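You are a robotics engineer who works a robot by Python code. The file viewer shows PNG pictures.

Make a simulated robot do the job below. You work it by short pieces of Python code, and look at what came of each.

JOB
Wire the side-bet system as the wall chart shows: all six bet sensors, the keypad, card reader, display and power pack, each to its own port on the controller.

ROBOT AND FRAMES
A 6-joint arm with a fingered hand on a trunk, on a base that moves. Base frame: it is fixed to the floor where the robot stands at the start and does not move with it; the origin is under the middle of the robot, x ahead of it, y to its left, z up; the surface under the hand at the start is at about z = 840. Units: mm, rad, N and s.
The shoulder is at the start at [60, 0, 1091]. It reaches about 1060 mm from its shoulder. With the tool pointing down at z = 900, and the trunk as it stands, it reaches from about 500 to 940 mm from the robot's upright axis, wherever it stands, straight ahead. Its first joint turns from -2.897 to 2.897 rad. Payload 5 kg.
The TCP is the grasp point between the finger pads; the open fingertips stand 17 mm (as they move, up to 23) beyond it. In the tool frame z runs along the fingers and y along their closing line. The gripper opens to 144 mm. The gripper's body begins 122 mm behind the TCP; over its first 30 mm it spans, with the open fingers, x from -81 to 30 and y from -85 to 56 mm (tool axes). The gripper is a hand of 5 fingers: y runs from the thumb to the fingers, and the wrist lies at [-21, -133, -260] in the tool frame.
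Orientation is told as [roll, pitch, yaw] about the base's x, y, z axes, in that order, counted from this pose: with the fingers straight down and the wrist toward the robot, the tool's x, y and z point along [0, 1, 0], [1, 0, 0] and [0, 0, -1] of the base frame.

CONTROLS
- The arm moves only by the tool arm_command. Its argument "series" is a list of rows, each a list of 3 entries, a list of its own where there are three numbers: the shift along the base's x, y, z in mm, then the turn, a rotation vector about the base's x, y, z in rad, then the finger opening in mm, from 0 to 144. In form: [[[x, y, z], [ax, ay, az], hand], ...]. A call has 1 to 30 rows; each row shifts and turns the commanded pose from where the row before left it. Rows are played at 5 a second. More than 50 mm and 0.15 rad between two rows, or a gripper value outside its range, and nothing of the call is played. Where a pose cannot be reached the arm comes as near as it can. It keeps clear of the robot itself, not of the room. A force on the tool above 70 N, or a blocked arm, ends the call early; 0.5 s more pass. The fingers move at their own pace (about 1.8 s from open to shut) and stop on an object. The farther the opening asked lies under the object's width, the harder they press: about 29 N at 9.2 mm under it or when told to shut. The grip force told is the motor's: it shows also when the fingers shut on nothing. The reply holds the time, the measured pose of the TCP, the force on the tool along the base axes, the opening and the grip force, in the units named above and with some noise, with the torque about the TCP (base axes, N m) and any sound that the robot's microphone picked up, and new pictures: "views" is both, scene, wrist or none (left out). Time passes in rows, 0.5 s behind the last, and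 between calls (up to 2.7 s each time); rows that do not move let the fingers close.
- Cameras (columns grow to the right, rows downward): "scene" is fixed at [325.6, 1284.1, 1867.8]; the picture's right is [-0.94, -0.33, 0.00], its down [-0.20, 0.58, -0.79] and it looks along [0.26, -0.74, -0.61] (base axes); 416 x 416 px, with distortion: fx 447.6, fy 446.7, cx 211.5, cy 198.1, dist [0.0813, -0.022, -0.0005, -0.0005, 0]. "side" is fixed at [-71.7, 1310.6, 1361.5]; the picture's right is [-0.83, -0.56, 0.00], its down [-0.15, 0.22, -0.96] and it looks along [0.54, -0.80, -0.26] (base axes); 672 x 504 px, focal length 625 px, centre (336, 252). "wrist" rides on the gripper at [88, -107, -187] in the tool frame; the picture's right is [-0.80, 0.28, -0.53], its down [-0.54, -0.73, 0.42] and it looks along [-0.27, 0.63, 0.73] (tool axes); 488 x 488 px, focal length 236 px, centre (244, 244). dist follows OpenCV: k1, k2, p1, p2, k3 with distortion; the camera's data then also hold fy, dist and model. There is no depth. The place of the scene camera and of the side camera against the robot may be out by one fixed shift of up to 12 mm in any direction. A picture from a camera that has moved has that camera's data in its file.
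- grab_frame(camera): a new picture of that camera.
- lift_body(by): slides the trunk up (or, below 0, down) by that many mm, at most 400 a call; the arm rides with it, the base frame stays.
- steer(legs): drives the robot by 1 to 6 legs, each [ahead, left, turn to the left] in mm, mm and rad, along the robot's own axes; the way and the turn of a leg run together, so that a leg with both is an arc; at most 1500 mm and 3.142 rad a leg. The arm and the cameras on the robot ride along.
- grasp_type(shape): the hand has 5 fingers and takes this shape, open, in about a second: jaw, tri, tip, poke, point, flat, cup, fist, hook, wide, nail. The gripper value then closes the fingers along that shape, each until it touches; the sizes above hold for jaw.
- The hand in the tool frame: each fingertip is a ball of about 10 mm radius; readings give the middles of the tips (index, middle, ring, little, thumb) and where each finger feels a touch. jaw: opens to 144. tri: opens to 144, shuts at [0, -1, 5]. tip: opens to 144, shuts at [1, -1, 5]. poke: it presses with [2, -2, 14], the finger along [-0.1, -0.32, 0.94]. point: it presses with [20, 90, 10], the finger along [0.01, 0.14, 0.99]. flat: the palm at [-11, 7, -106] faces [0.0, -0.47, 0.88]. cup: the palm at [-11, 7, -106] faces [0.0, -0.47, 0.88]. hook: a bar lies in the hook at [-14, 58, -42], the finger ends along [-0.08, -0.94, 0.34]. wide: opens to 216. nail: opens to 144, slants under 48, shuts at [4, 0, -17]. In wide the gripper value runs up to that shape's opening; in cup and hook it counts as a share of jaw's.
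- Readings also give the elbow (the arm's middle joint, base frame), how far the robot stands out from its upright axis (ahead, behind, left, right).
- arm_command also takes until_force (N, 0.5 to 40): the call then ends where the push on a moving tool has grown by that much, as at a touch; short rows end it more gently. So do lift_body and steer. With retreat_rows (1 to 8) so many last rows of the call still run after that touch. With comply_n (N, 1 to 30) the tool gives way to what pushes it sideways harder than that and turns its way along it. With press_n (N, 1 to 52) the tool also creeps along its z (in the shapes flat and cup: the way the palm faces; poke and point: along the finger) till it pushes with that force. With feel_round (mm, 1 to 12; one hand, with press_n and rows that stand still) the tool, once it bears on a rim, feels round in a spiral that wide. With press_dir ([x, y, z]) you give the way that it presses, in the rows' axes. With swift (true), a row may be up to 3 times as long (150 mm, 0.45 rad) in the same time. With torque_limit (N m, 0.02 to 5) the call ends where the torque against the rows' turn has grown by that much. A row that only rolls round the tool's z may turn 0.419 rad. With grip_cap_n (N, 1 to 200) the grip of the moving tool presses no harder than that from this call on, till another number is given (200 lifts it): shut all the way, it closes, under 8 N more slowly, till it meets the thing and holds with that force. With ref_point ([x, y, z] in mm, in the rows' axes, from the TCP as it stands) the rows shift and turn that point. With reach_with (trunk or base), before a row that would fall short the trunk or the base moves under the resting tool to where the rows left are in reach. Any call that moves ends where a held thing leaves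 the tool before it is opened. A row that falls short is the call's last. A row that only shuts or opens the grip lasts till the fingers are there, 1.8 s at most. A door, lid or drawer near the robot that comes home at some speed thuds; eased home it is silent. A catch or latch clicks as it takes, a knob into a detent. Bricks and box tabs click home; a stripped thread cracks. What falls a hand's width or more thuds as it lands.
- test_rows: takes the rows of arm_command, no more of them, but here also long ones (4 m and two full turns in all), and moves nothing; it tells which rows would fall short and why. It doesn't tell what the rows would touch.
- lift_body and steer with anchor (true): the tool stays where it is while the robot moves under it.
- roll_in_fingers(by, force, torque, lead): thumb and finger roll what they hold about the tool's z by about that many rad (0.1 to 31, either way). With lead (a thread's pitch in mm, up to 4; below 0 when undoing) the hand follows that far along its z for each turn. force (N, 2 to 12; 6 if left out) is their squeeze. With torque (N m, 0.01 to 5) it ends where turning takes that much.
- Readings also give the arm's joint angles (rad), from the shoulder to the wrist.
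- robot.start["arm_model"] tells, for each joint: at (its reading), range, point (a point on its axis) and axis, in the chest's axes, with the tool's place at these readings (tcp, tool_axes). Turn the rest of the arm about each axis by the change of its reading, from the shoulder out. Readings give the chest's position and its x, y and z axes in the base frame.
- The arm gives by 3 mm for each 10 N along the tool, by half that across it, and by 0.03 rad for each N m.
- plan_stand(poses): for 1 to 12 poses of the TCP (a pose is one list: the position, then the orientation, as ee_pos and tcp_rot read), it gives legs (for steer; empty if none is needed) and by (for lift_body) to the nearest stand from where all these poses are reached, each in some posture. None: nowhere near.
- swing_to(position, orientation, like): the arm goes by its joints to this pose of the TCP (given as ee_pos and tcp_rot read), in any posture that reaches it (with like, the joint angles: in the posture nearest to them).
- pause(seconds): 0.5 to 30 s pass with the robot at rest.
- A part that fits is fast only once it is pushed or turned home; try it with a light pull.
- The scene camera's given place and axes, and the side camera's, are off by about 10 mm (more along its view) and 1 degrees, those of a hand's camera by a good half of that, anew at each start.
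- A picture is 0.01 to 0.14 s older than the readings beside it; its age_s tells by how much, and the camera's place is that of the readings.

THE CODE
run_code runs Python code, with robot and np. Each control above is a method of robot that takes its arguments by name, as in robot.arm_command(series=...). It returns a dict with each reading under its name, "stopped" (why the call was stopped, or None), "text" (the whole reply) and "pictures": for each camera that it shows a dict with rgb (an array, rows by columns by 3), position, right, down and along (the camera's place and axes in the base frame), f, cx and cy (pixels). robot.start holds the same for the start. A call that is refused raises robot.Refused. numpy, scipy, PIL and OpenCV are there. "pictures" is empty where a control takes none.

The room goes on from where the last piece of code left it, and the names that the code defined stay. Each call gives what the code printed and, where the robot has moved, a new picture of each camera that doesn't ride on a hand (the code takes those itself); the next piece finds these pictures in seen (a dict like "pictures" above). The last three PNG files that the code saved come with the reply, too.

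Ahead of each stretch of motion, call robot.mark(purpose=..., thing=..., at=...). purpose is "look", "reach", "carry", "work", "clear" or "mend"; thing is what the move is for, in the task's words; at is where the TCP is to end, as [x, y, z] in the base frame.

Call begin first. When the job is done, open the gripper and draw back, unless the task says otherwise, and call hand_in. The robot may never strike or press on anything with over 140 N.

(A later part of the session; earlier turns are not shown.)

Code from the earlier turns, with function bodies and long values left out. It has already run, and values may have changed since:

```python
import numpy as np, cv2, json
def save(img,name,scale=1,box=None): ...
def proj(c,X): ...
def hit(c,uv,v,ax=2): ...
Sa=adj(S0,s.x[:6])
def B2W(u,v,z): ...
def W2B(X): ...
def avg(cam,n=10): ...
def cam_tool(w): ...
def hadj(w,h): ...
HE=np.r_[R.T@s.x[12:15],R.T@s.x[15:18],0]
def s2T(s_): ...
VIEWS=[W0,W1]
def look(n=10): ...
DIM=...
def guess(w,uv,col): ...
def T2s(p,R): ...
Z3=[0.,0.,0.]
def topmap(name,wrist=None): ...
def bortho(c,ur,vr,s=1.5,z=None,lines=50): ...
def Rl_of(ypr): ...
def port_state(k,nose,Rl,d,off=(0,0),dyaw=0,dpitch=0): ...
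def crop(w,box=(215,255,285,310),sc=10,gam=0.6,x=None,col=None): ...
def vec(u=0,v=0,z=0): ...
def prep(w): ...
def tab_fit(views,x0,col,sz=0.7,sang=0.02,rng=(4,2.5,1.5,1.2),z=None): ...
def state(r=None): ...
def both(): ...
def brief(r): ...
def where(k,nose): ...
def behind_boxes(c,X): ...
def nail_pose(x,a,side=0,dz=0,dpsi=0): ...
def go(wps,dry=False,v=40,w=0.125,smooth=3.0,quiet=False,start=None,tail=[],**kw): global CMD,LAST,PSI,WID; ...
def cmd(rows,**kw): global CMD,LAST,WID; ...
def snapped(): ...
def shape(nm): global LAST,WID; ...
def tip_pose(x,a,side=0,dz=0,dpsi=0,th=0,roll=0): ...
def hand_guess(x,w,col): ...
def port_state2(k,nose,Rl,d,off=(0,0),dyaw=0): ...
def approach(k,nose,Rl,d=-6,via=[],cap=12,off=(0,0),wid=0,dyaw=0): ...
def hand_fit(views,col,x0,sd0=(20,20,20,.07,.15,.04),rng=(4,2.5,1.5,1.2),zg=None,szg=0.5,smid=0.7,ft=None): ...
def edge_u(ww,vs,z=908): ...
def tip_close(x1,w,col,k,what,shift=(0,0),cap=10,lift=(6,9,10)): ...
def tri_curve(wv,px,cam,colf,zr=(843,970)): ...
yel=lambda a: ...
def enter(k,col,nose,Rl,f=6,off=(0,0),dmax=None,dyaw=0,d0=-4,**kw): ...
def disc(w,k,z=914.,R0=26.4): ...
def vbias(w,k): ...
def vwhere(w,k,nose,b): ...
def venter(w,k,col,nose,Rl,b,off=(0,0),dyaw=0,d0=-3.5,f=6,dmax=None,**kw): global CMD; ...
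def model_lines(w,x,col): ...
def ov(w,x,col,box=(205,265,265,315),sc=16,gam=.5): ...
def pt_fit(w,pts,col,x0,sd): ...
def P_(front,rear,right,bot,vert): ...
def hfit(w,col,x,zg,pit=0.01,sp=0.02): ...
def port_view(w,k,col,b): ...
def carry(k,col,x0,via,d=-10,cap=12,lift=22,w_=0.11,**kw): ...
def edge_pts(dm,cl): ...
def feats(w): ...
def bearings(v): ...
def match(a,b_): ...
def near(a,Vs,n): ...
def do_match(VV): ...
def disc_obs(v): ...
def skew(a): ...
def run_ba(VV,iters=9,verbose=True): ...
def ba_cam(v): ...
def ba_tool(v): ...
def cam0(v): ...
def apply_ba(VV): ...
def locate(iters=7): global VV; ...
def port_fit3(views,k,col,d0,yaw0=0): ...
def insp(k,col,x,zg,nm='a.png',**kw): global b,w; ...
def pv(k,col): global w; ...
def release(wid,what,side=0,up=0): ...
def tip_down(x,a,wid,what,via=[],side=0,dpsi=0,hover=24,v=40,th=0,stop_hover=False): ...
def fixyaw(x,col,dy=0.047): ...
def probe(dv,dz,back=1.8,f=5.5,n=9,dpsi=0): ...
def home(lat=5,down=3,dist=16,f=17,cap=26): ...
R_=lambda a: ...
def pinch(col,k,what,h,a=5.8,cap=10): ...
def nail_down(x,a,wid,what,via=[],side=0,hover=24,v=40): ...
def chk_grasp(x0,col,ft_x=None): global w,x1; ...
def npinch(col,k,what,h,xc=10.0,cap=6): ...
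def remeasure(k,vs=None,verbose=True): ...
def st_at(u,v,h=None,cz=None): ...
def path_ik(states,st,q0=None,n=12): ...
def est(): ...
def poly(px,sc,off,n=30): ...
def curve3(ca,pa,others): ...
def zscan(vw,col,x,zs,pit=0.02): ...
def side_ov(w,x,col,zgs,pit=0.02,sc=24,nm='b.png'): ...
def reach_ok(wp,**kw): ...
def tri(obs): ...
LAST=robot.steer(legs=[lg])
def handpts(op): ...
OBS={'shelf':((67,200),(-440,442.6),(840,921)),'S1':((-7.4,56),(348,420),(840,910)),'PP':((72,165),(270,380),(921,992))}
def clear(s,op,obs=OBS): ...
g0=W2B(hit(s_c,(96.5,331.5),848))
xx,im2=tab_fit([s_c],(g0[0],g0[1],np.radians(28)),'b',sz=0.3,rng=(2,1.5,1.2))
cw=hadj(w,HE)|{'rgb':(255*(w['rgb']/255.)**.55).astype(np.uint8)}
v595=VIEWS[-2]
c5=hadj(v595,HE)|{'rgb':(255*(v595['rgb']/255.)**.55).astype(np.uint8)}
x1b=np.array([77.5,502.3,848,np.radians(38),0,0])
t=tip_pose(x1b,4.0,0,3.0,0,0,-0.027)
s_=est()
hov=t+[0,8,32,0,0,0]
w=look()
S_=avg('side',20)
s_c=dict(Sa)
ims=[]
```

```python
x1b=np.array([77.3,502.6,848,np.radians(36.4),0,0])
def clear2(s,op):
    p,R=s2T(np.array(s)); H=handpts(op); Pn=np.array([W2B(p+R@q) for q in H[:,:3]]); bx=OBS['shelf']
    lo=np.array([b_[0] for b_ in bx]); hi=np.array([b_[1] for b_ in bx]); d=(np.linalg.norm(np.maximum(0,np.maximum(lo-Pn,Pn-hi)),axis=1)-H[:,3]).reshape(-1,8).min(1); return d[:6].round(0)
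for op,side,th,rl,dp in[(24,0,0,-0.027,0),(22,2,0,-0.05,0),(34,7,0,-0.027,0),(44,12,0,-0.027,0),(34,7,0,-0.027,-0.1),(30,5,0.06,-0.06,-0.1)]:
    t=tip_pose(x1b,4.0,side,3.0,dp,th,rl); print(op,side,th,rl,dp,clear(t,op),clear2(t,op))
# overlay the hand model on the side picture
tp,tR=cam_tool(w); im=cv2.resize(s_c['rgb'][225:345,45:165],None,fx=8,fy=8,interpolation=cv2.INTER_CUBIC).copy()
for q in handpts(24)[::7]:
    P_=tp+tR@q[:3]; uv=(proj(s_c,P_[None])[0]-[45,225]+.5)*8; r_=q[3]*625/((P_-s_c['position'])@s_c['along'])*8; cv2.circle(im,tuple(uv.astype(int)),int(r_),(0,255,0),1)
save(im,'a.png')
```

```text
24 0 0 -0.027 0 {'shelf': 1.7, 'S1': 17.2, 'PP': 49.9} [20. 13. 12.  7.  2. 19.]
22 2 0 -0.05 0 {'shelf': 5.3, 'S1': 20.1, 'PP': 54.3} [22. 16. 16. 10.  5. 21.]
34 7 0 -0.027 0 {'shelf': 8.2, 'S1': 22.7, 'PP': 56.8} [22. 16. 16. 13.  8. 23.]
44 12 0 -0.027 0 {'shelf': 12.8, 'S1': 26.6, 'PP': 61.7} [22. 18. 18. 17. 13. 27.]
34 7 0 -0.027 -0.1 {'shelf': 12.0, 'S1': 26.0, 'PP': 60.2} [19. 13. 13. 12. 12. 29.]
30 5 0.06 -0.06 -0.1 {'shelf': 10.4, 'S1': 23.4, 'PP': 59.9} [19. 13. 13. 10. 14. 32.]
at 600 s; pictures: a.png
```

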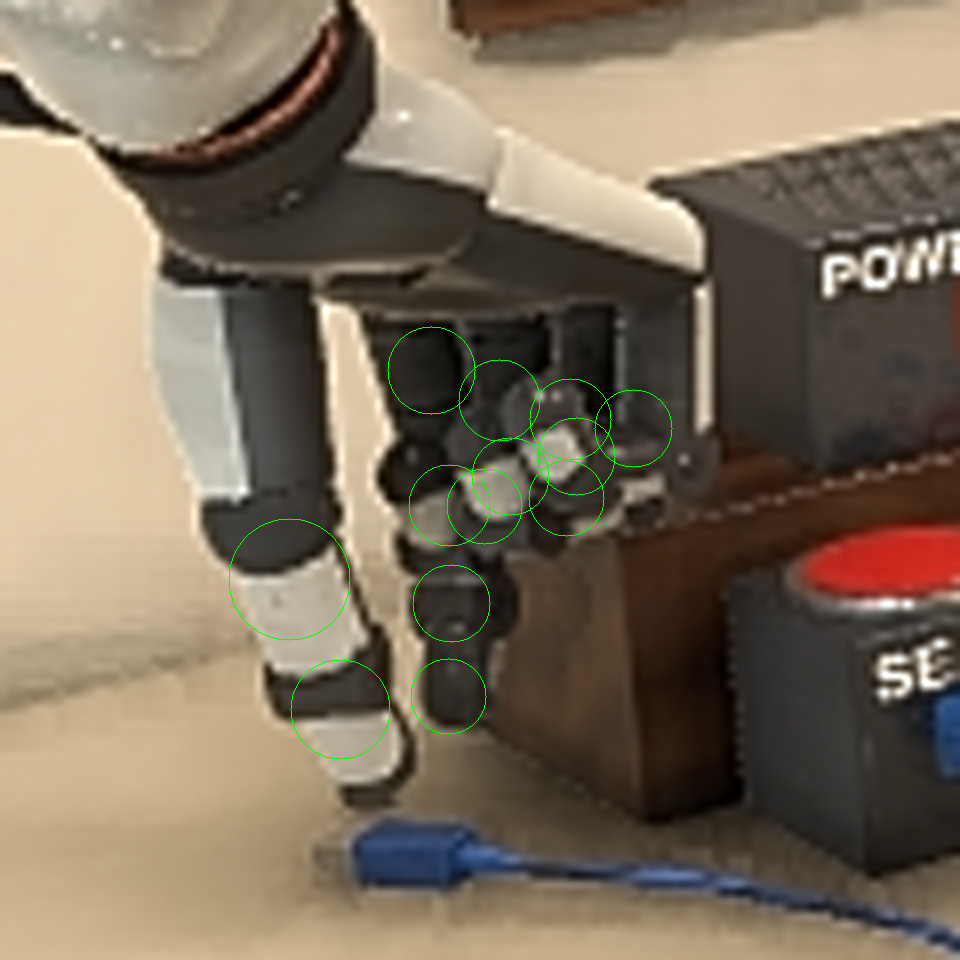

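```python
t=tip_pose(x1b,14.5,0,3.0,-0.22,0,-0.06); t[2]+=9; print(t,clear(t,8))
robot.mark(purpose='work',thing='slide the free plug of the seat 3 lead clear of the shelf',at=[float(q) for q in B2W(t[0]-12,t[1]+32,t[2])])
go([(t[0],t[1]+1,t[2]+14,*t[3:],9,10),(*t[:2],t[2]+1.5,*t[3:],9,8)],smooth=1.5,w=0.1)
cmd([[Z3,Z3,9.],[Z3,Z3,9.],[vec(-1.5,3.5),Z3,9.],[vec(-3,8),Z3,9.],[vec(-3.5,9),Z3,9.],[vec(-3,8),Z3,9.],[vec(-1.5,4),Z3,9.]],press_n=3,press_dir=[0,0,-1])
w=look(); locate(); tp,tR=cam_tool(w); s_=T2s(tp,tR); print(s_)
xx,im=tab_fit([w],(s_[0],s_[1],s_[3]+0.1),'b',sz=0.3); save(np.hstack([im,cv2.resize(crop(w,(195,240,295,340),5),(500,500))]),'a.png')
```

```text
[ 77.95 503.05 868.01   0.42   0.    -0.06] {'shelf': 15.0, 'S1': 36.0, 'PP': 64.4}
rows 6 ikerr 0.0 margins [2.5  1.36 1.05 1.65 1.22 1.81] min|j6| 1.41 maxstep 0.1 end [-0.36  0.7   0.    1.1  -1.21  1.63  1.2 ]
t 601.8 pos [ 78.3 504.2 869.6] F [-0.5  0.9  0.8] T [-0.05 -0.03 -0.01] w 10.2 g 9.0 tips [2.2, 11.0, 4.8] [-0.3, -13.3, 2.8]
   > touch: [-, [-19.2, 53.1, -43.5], -, -, -]
   err [ 0.66 -0.21  0.62] [-0.  -0.3  0.1]
t 603.6 pos [ 65.7 535.6 866.2] F [-0.4 -0.8  2.9] T [-0.01 -0.03  0.02] w 8.2 g 0.1 tips [1.9, 15.5, 5.5] [0.8, -15.6, 4.8]
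   > touch: [[-0.4, 9.9, 12.0], -, -, -, -]
   located [ 67.37 535.   865.77] corr [-0.24  0.04 -0.8 ] sd [0.45 0.63 0.48]
[ 67.37 535.   865.77   0.42  -0.    -0.06]
b table [ 68.29 533.29 848.03] psi 38.9 p/r [ 0.3 -0. ] sd [0.26 0.33 0.3 ] c 0.18 67
at 604 s; pictures: scene, side, a.png
```

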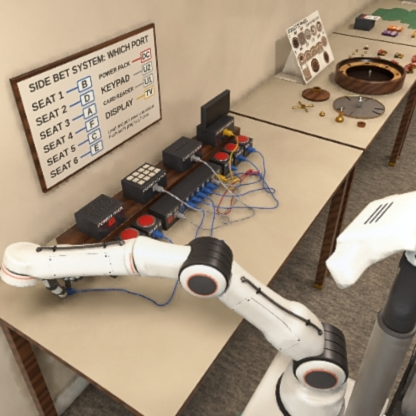

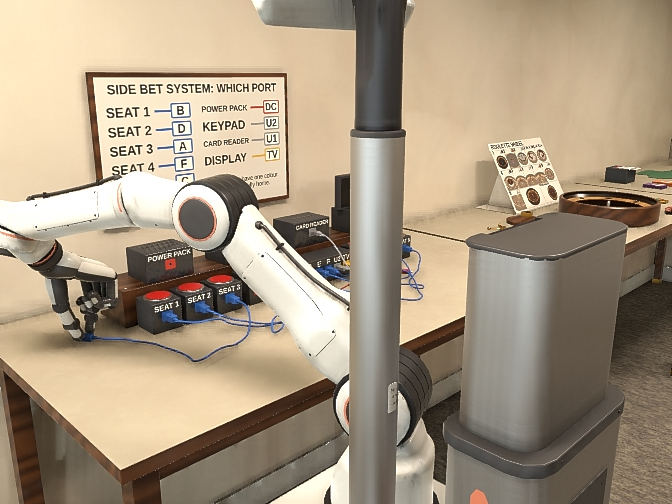

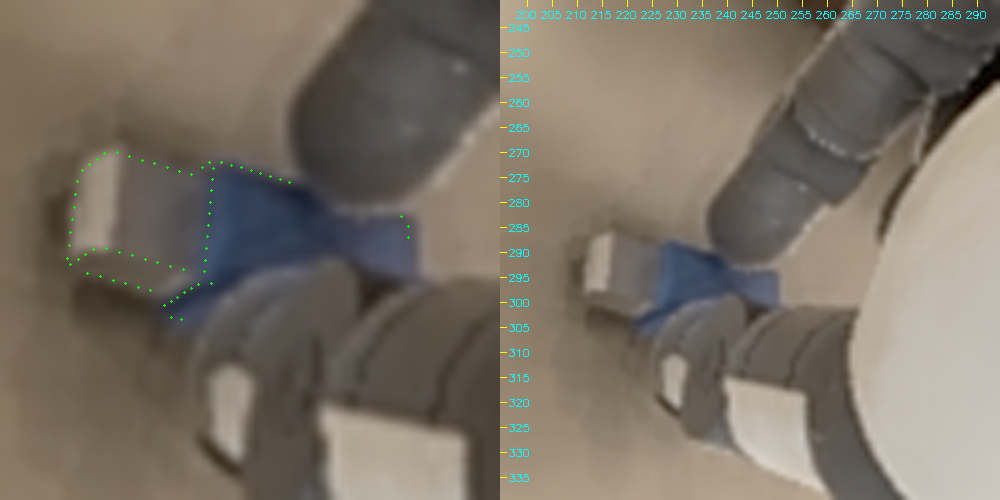

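```python
x1b=xx.copy(); s_=est()
t=tip_pose(x1b,3.7,0,3.0,0,0,-0.027)
robot.mark(purpose='reach',thing='free plug of the seat 3 lead',at=[float(q) for q in B2W(*t[:3])])
go([(s_[0],s_[1],s_[2]+2.5,*s_[3:],22,4),(*t[:2],t[2]+7,*t[3:],25,7),(*t[:2],t[2]+0.5,*t[3:],25,6)],smooth=1,w=0.1)
h=chk_grasp(x1b,'b')
```

```text
rows 6 ikerr 0.0 margins [2.45 1.35 1.05 1.63 1.18 1.79] min|j6| 1.34 maxstep 0.12 end [-0.37  0.57  0.    1.33 -1.09  1.34  1.17]
t 605.1 pos [ 59.6 529.7 858.7] F [-0.8  0.1  2.5] T [0.03 0.06 0.03] w 24.9 g 0.0 tips [0.4, 21.7, 4.9] [0.2, -22.4, 4.4]
   > touch: [-, -, -, -, [4.5, -28.6, 17.6]]
   err [-0.63  2.38 -0.86] [0.1 0.2 0.3]
b table [ 67.4  535.29 848.14] psi 39.0 p/r [0.4 0.4] sd [0.17 0.26 0.3 ] c 0.25 115
  in tool [ 9.18  0.2  10.08] [-0.   0.5  1.5] a 4.5 [0.4, 21.7, 4.9] [0.2, -22.4, 4.4]
at 605 s; pictures: scene, side, a.png
```

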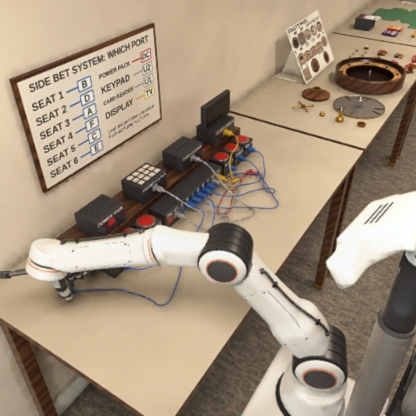

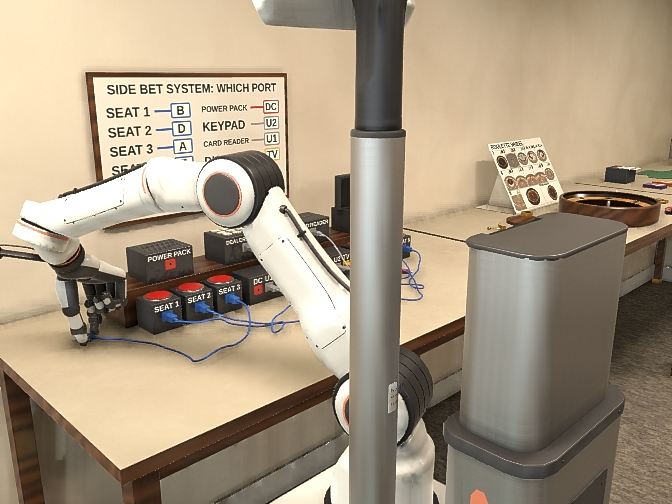

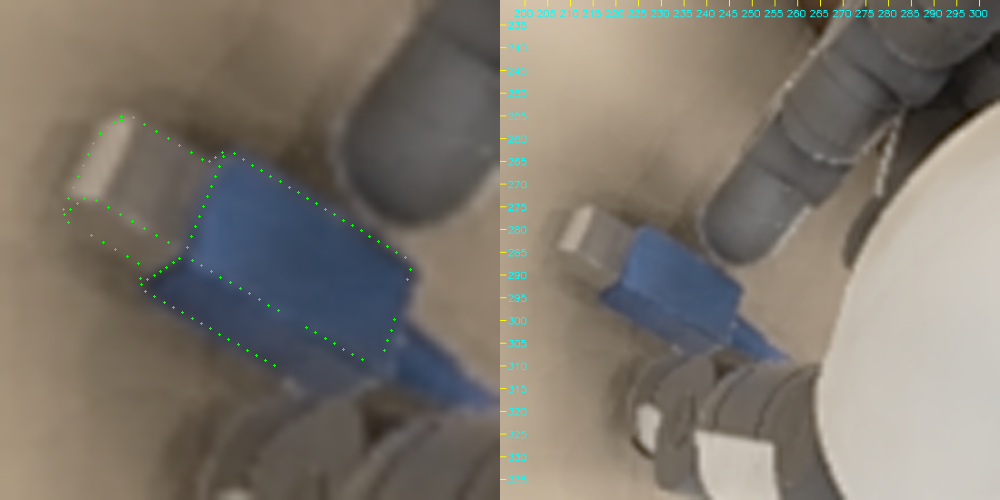

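```python
k='A'; col='b'
x0,ok=pinch(col,k,'free plug of the seat 3 lead',h,a=2.7,cap=9); print(ok,x0)
w=look(); x,nose,Rl,im=hfit(w,col,x0,10.1,pit=0.01)
def tool_ortho(w,z=4.0,s=12):
    tp,tR=cam_tool(w); cw=hadj(w,HE); xs=np.arange(45,-15,-1/s); ys=np.arange(-25,25,1/s); Y,X=np.meshgrid(ys,xs)
    uv=proj(cw,tp+np.stack([X,Y,np.full_like(X,z)],-1)@tR.T).astype(np.float32)
    im=cv2.remap((255*(w['rgb']/255.)**.55).astype(np.uint8),uv[...,0],uv[...,1],cv2.INTER_CUBIC).copy(); o=im.copy()
    for x_ in range(-10,45,5): cv2.line(o,(0,int((45-x_)*s)),(im.shape[1],int((45-x_)*s)),(0,255,0),1); cv2.putText(im,str(x_),(2,int((45-x_)*s)-2),0,0.4,(0,120,0),1)
    for y_ in range(-20,25,10): cv2.line(o,(int((y_+25)*s),0),(int((y_+25)*s),im.shape[0]),(0,255,0),1)
    return cv2.addWeighted(im,.8,o,.2,0)
vD=[v for v in VIEWS if abs(v['r']['time']-476.2)<0.2][0]; vA=[v for v in VIEWS if abs(v['r']['time']-583.3)<0.2][0]
save(np.hstack([tool_ortho(w,s=9),tool_ortho(vD,s=9),tool_ortho(vA,s=9)]),'a.png')
```

```text
t 606.6 pos [ 60.4 527.7 859.8] F [-0.8  1.4  3. ] T [0.1  0.06 0.04] w 9.2 g 9.3 tips [1.2, 15.1, 5.8] [-0.4, -17.4, 5.2]
   > mean force: [-0.74, 1.4, 3.87]
   > touch: [[1.4, 8.0, 6.7], -, -, -, [1.2, -13.0, 9.1]]
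True [11.2  -2.2  10.04  0.    0.01  0.06]
inhand [11.25 -1.3  10.03] ypr [0.6 0.7 4.2] sd [0.9 1.  1.6] nose [36.65 -1.59 10.36] c 0.27 100
at 607 s; pictures: scene, side, a.png
```

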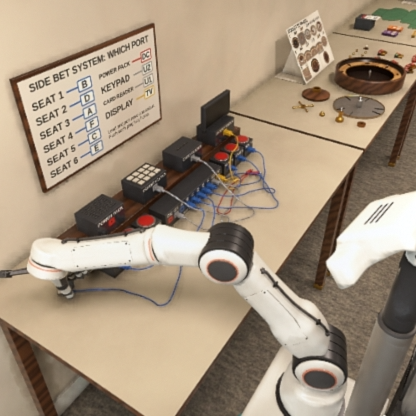

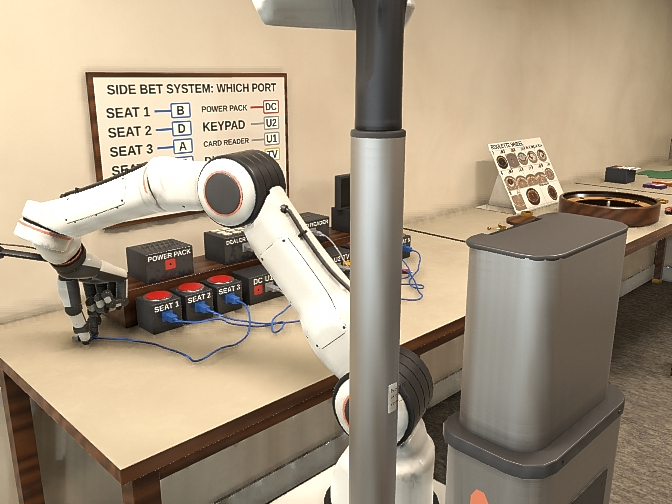

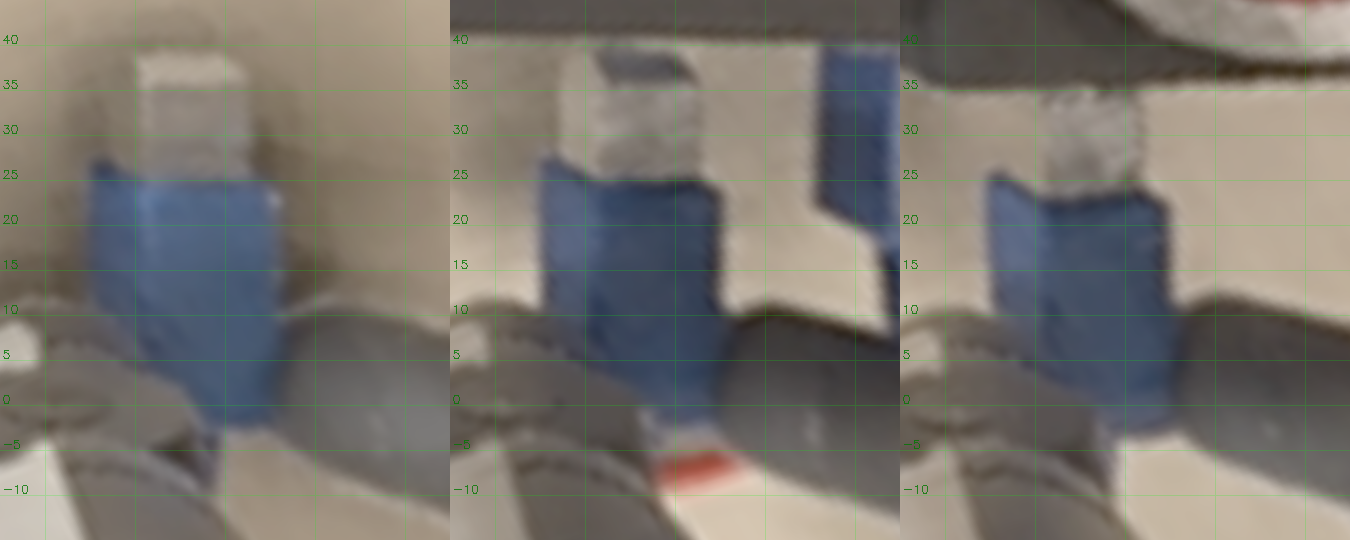

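```python
s_=est(); x0=x.copy()
wp=[(*s_[:2],s_[2]+22,*s_[3:],0,10),(-10,525,945,0.5,0,0,0,30),(-150,440,990,0.2,0,0,0,35),(-215,260,1000,0,0,0,0,35),(-190,100,990,0,0,0,0,35),(-70,58,950,0,0,-0.04,0,25)]
if reach_ok(wp,w=0.12,smooth=2):
    go(wp,w=0.12,smooth=2,grip_cap_n=11)
    w=look(); locate(); x,nose,Rl,im=hfit(w,col,x0,10.2,pit=0.01); save(w['rgb'],'a.png',2)
    save(np.hstack([tool_ortho(w,s=9),tool_ortho(vD,s=9)]),'b.png')
    S_=avg('side',20); s_c=dict(Sa); s_c['rgb']=S_['rgb']; save(crop(s_c,(240,235,320,310),12,.7),'c.png')
```

```text
every row is in reach
rows 28 ikerr 0.0 margins [2.45 1.3  0.67 1.64 1.01 1.77] min|j6| 1.33 maxstep 0.08 end [ 0.35  0.35  0.    1.43 -1.1   1.41  1.03]
t 608.3 pos [ 27.4 527.7 908.7] F [ 0.8 -0.1  0. ] T [-0.02 -0.02 -0.01] w 0.1 g 4.6 tips [2.5, 10.5, 6.2] [0.5, -9.9, 3.9]
   > stopped in row 7: the held thing left the tool; the commanded pose is now the measured one
   located [ 28.4  526.21 909.07] corr [0.64 0.42 0.32] sd [0.33 0.43 0.29]
inhand [10.42 -1.95 10.32] ypr [2.7 0.6 3.3] sd [1.5 1.1 1.6] nose [35.79 -3.14 10.59] c 0.15 28
at 608 s; pictures: scene, side, a.png, b.png, c.png
```

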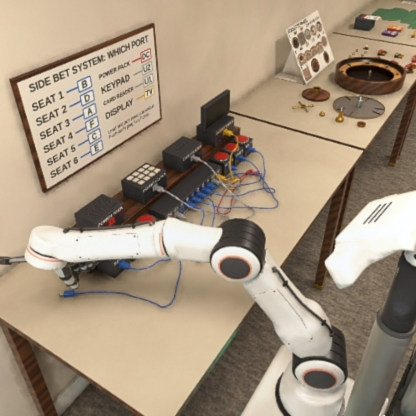

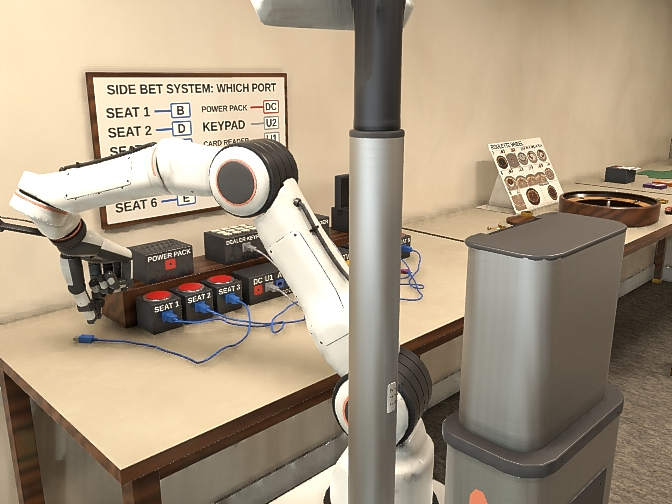

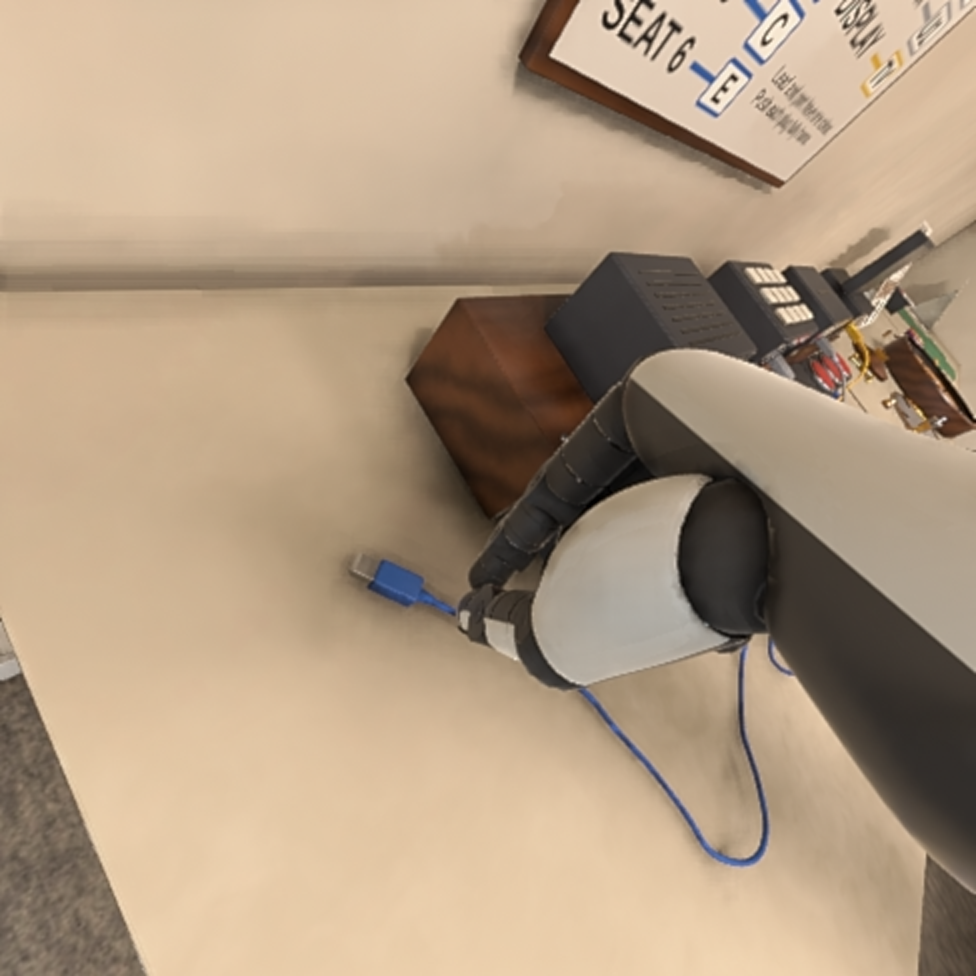

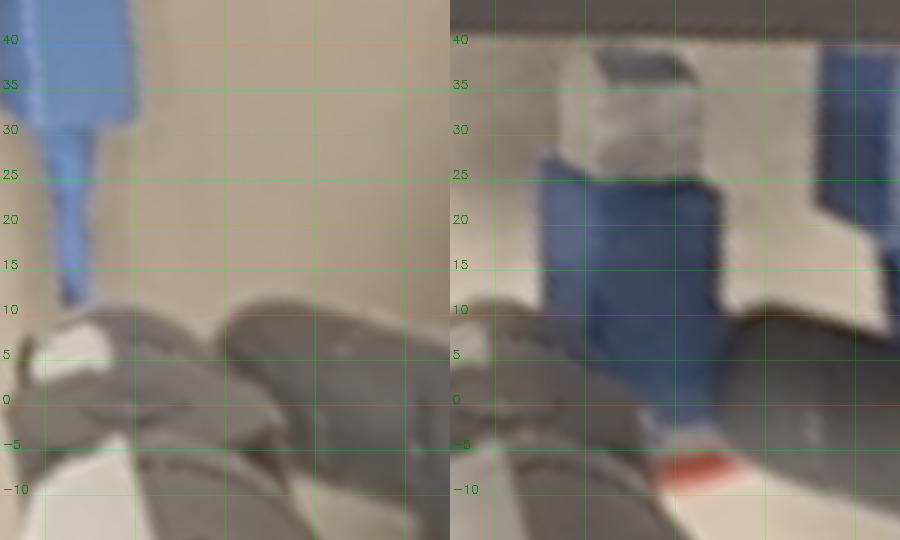

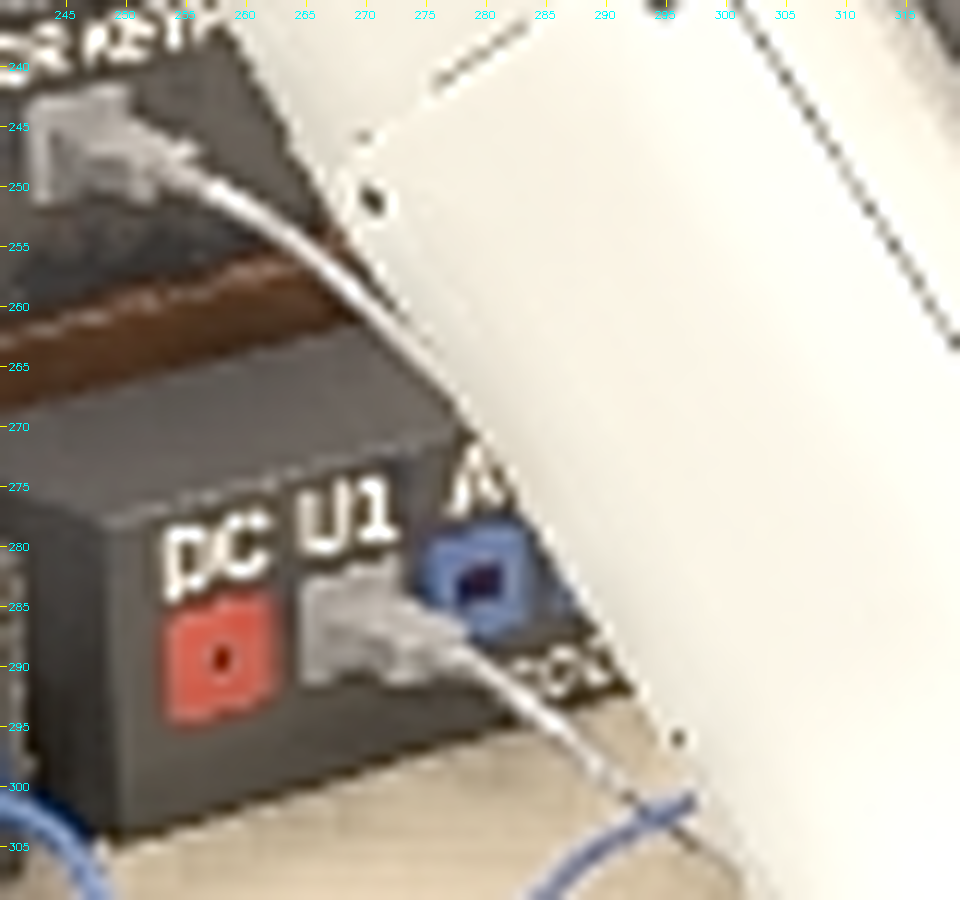

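```python
g0=guess(w,(198,291),'b'); print(g0); c,_=topmap(''); ims=[]
for cc in('b','bs'):
    xx,im=tab_fit([w,s_c],(g0[0],g0[1],np.radians(38)),cc,sz=0.2,rng=(3,2,1.5,1.2)); ims.append(im)
    if cc=='b': x1b=xx.copy()
save(np.vstack(ims),'a.png')
```

```text
[ 57.86 535.67 849.2 ]
b table [ 57.81 534.38 847.89] psi 33.6 p/r [ 1.  -0.6] sd [0.16 0.18 0.15] c 0.26 243
bs table [ 57.14 534.37 849.05] psi 37.2 p/r [0.1 0.2] sd [0.18 0.19 0.15] c 0.24 182
at 608 s; pictures: a.png
```

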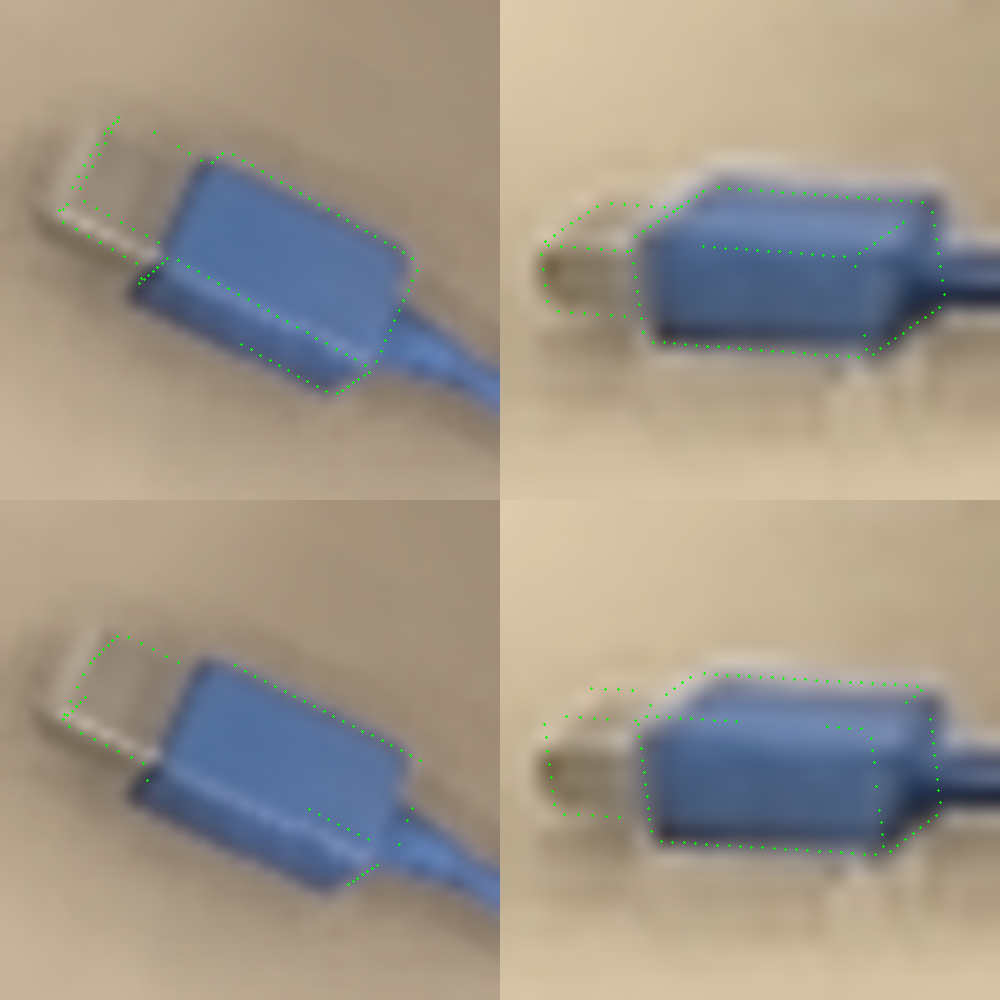

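```python
x1b[:2]=[58.6,535.3]; x1b[3]=np.radians(36); WID=0.
t=tip_pose(x1b,4.6,0,3.0,0,0,-0.027); print(t)
robot.mark(purpose='mend',thing='free plug of the seat 3 lead',at=[float(q) for q in B2W(*t[:3])])
go([(*t[:2],t[2]+24,*t[3:],25,10),(*t[:2],t[2]+0.8,*t[3:],25,8)],smooth=2,w=0.1,grip_cap_n=10)
h=chk_grasp(x1b,'b')
```

```text
[ 51.39 529.74 859.01   0.63   0.    -0.03]
rows 9 ikerr 0.0 margins [2.47 1.5  1.22 1.75 1.38 1.8 ] min|j6| 1.38 maxstep 0.02 end [-0.39  0.56  0.    1.34 -1.11  1.38  1.2 ]
t 610.4 pos [ 49.9 529.9 860.6] F [1. 0. 0.] T [-0.02 -0.02 -0.02] w 25.7 g 0.0 tips [-0.1, 21.8, 6.3] [0.5, -23.6, 4.2]
   err [-0.69 -1.29  0.27] [-0.3  0.3 -0.1]
b table [ 58.57 536.86 848.12] psi 38.1 p/r [0.5 0.3] sd [0.16 0.24 0.3 ] c 0.19 112
  in tool [11.24 -3.03 11.01] [2.4 0.7 2. ] a 2.4 [-0.1, 21.8, 6.3] [0.5, -23.6, 4.2]
at 610 s; pictures: scene, side, a.png
```

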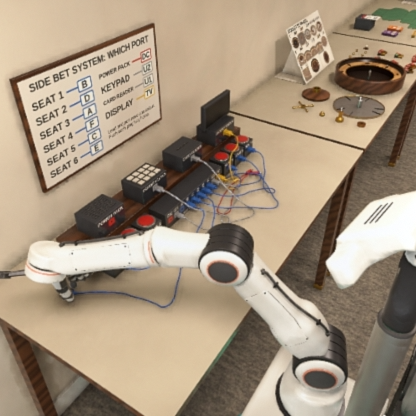

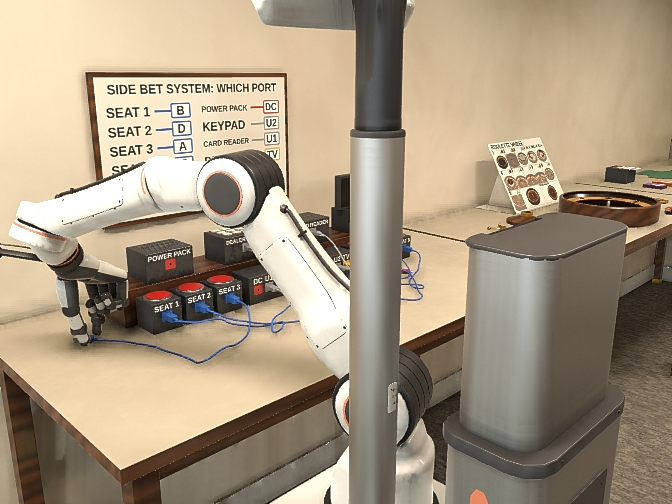

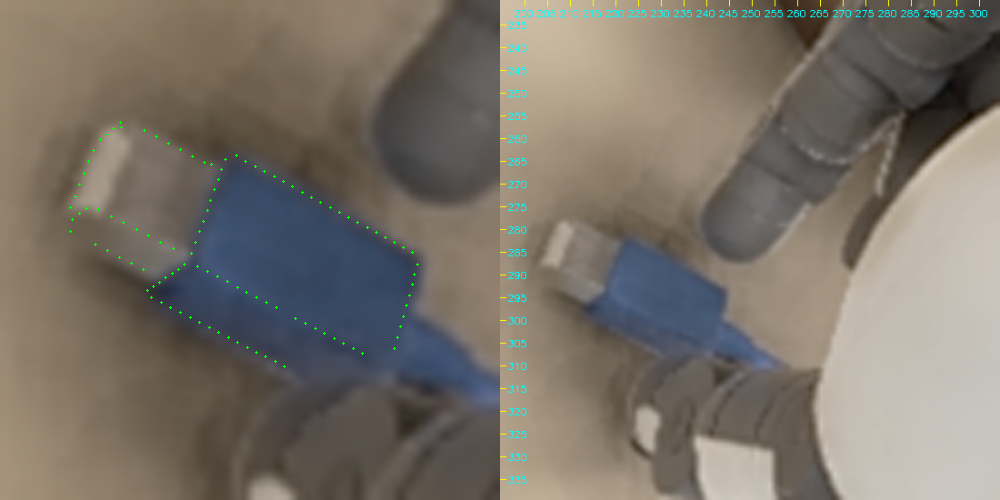

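```python
tp,tR=cam_tool(w); d=tR@np.array([h[0]-9.2,h[1]+1.0,0.]); d[2]=0
cmd([[[float(q) for q in d],[0,0,0.035],WID],[Z3,Z3,WID],[Z3,Z3,0.]],press_n=3,grip_cap_n=10)
x0=np.array([9.2,-2,10.05,0,0.01,0.06])
w=look(); x,nose,Rl,im=hfit(w,col,x0,10.1,pit=0.01)
vB=[v for v in VIEWS if abs(v['r']['time']-544.3)<0.2][0]
save(np.hstack([tool_ortho(w,s=9),tool_ortho(vD,s=9),tool_ortho(vB,s=9)]),'a.png')
```

```text
t 612.5 pos [ 50.2 533.4 857.6] F [-1.3  0.3  6. ] T [0.09 0.06 0.03] w 11.6 g 9.6 tips [1.0, 13.8, 5.8] [-0.3, -18.2, 4.4]
   > mean force: [-0.43, 0.11, 1.78]
   > touch: [[0.5, 6.8, 5.6], -, -, -, [0.6, -13.1, 7.2]]
inhand [ 9.11 -1.65 10.07] ypr [1.5 0.6 3.6] sd [0.9 1.  1.6] nose [34.5  -2.29 10.35] c 0.26 87
at 613 s; pictures: scene, side, a.png
```

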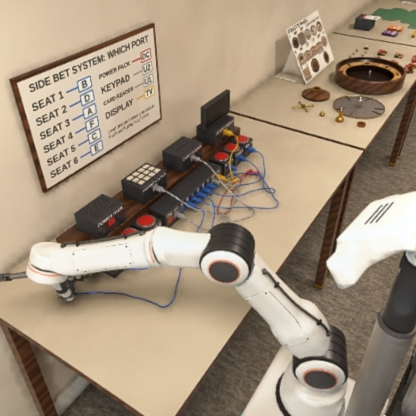

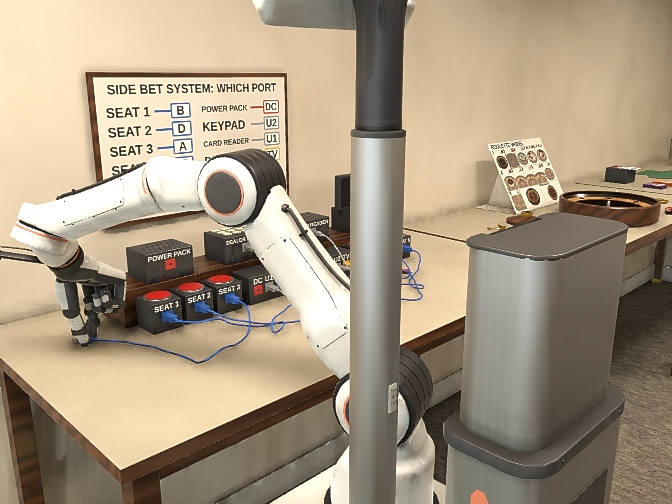

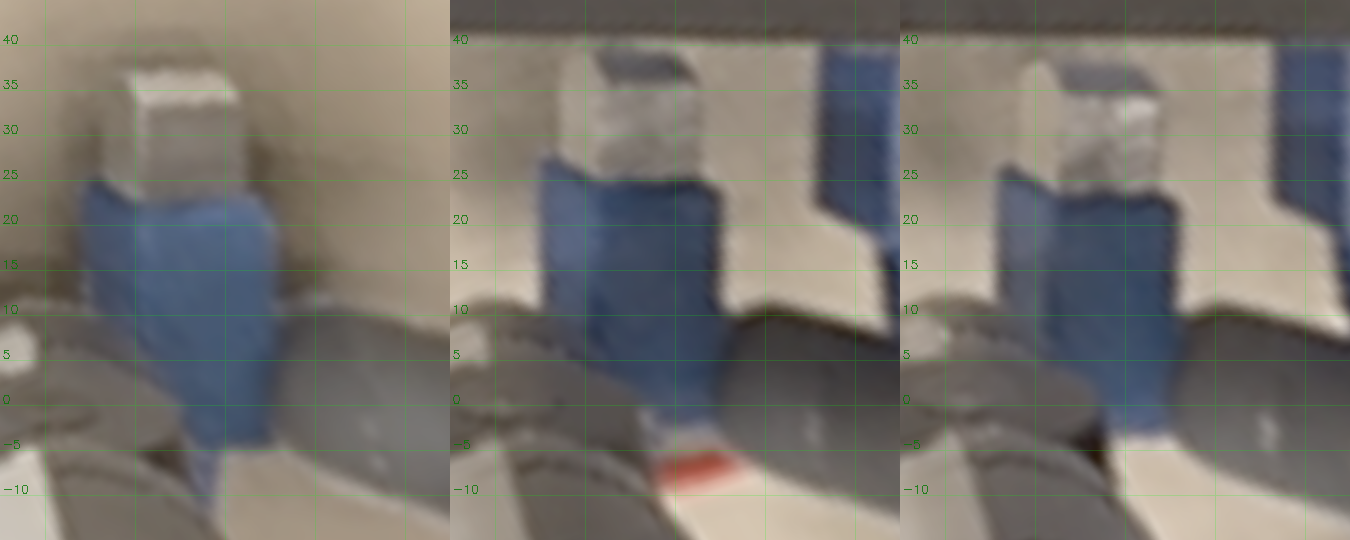

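```python
robot.mark(purpose='carry',thing='free plug of the seat 3 lead',at=[float(q) for q in B2W(-53,77,886)])
s_=est(); x0=x.copy(); x0[0]+=1
wp=[(*s_[:2],s_[2]+22,*s_[3:],0,10),(-10,525,945,0.5,0,0,0,30),(-150,440,990,0.2,0,0,0,35),(-215,260,1000,0,0,0,0,35),(-190,100,990,0,0,0,0,35),(-70,58,950,0,0,-0.04,0,25)]
if reach_ok(wp,w=0.12,smooth=2):
    go(wp,w=0.12,smooth=2,grip_cap_n=14)
    w=look(); locate(); x,nose,Rl,im=hfit(w,col,x0,10.2,pit=0.01); save(w['rgb'],'a.png',2)
    save(np.hstack([tool_ortho(w,s=9),tool_ortho(vD,s=9)]),'b.png')
    S_=avg('side',20); s_c=dict(Sa); s_c['rgb']=S_['rgb']; save(crop(s_c,(240,235,320,310),12,.7),'c.png')
```

```text
every row is in reach
rows 28 ikerr 0.0 margins [2.45 1.3  0.67 1.64 1.01 1.78] min|j6| 1.35 maxstep 0.08 end [ 0.35  0.35  0.    1.42 -1.1   1.41  1.03]
t 618.6 pos [-69.4  55.4 949.4] F [-0.2  0.1 -0.5] T [ 0.03 -0.03  0.03] w 12.2 g 14.1 tips [2.3, 13.8, 6.1] [0.8, -16.1, 4.1]
   > touch: [[0.4, 7.1, 5.1], -, -, -, [1.1, -9.7, 3.4]]
   err [ 0.37 -4.11 -0.47] [-0.3 -0.2  0.2]
   located [-69.56  54.33 950.23] corr [0.77 0.83 0.97] sd [0.12 0.16 0.18]
inhand [ 9.84 -1.79 10.18] ypr [-3.   0.4  3.2] sd [0.9 1.  1.4] nose [35.2  -0.47 10.37] c 0.17 96
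at 619 s; pictures: scene, side, a.png, b.png, c.png
```

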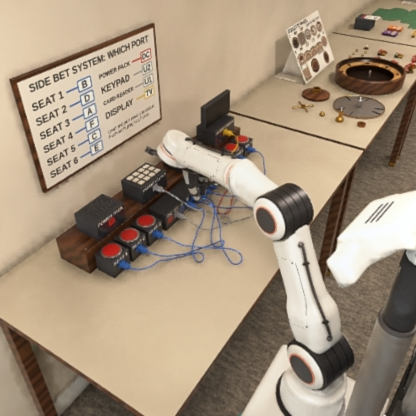

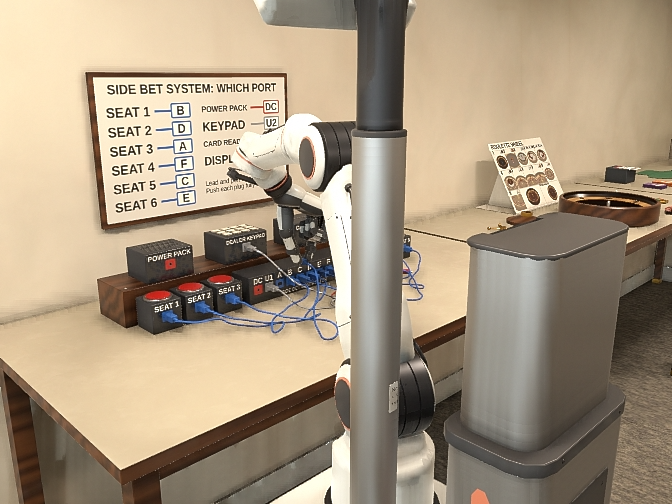

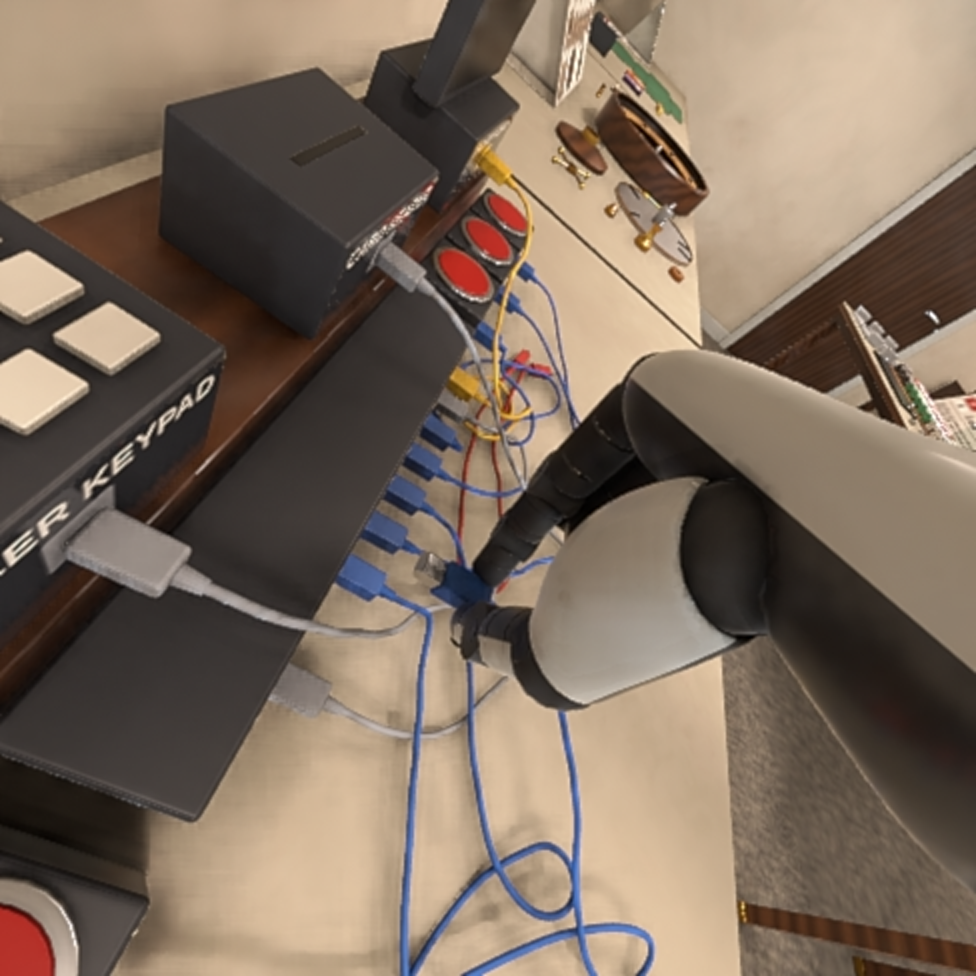

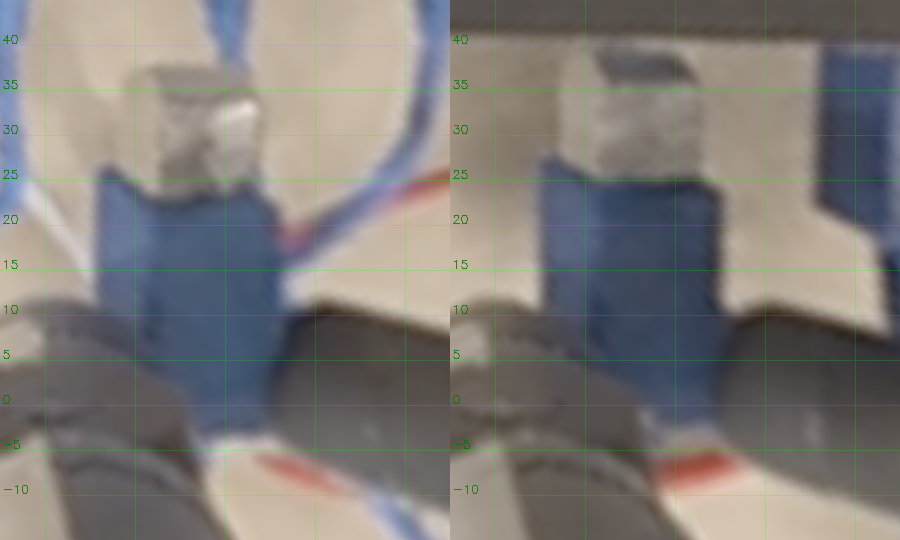

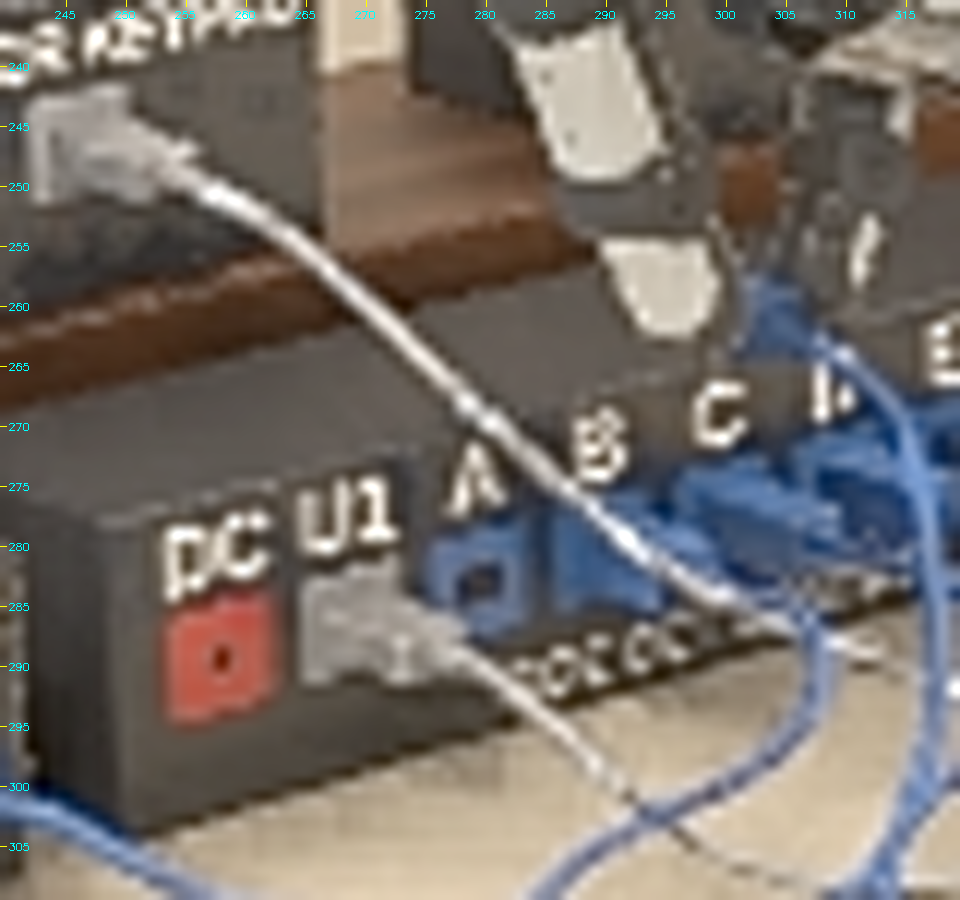

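```python
x[3]=-0.015; Rl=Rl_of(x[3:]); nose=x[:3]+Rl[:,0]*25.4
pe=port_state(k,nose,Rl,-9,(0.4,0.6),-0.025,0.07); print(pe)
go([(-51,58,938,*pe[3:],0,14),(-50,63,907,*pe[3:],0,12),(pe[0],pe[1]-1,895,*pe[3:],0,8),(*pe,0,5)],w=0.11,smooth=1.5,grip_cap_n=14)
x,nose,Rl=insp(k,col,x,10.2,pit=0.01); save(tool_ortho(w,s=12),'b.png')
```

```text
[-51.06  77.73 888.7   -0.01  -0.06  -0.05]
rows 10 ikerr 0.0 margins [2.52 1.59 1.15 1.71 1.36 1.88] min|j6| 1.43 maxstep 0.05 end [ 0.29  0.46  0.    1.42 -1.15  1.43  1.12]
t 621.6 pos [-51.8  78.9 886.3] F [ 0.1 -0.6  0.8] T [ 0.   -0.01  0.02] w 11.3 g 13.8 tips [2.3, 13.8, 6.1] [0.8, -16.1, 4.1]
   > touch: [[2.0, 6.8, 4.5], -, -, -, [1.1, -8.5, 4.0]]
   err [-0.02  0.27 -1.87] [0.1 0.3 0.1]
   located [-51.24  78.03 887.22] corr [-0.36 -0.16  0.24] sd [0.1  0.14 0.13]
inhand [ 9.47 -1.87 10.3 ] ypr [-2.5  0.6  3.1] sd [1.2 1.1 1.6] nose [34.85 -0.76 10.55] c 0.14 62
   nose [-9.53  0.16 -0.86] plug ypr [-2.9  3.8 -0.2] hand [-0.2 -3.4 -3.2]
at 622 s; pictures: scene, side, a.png, b.png
```

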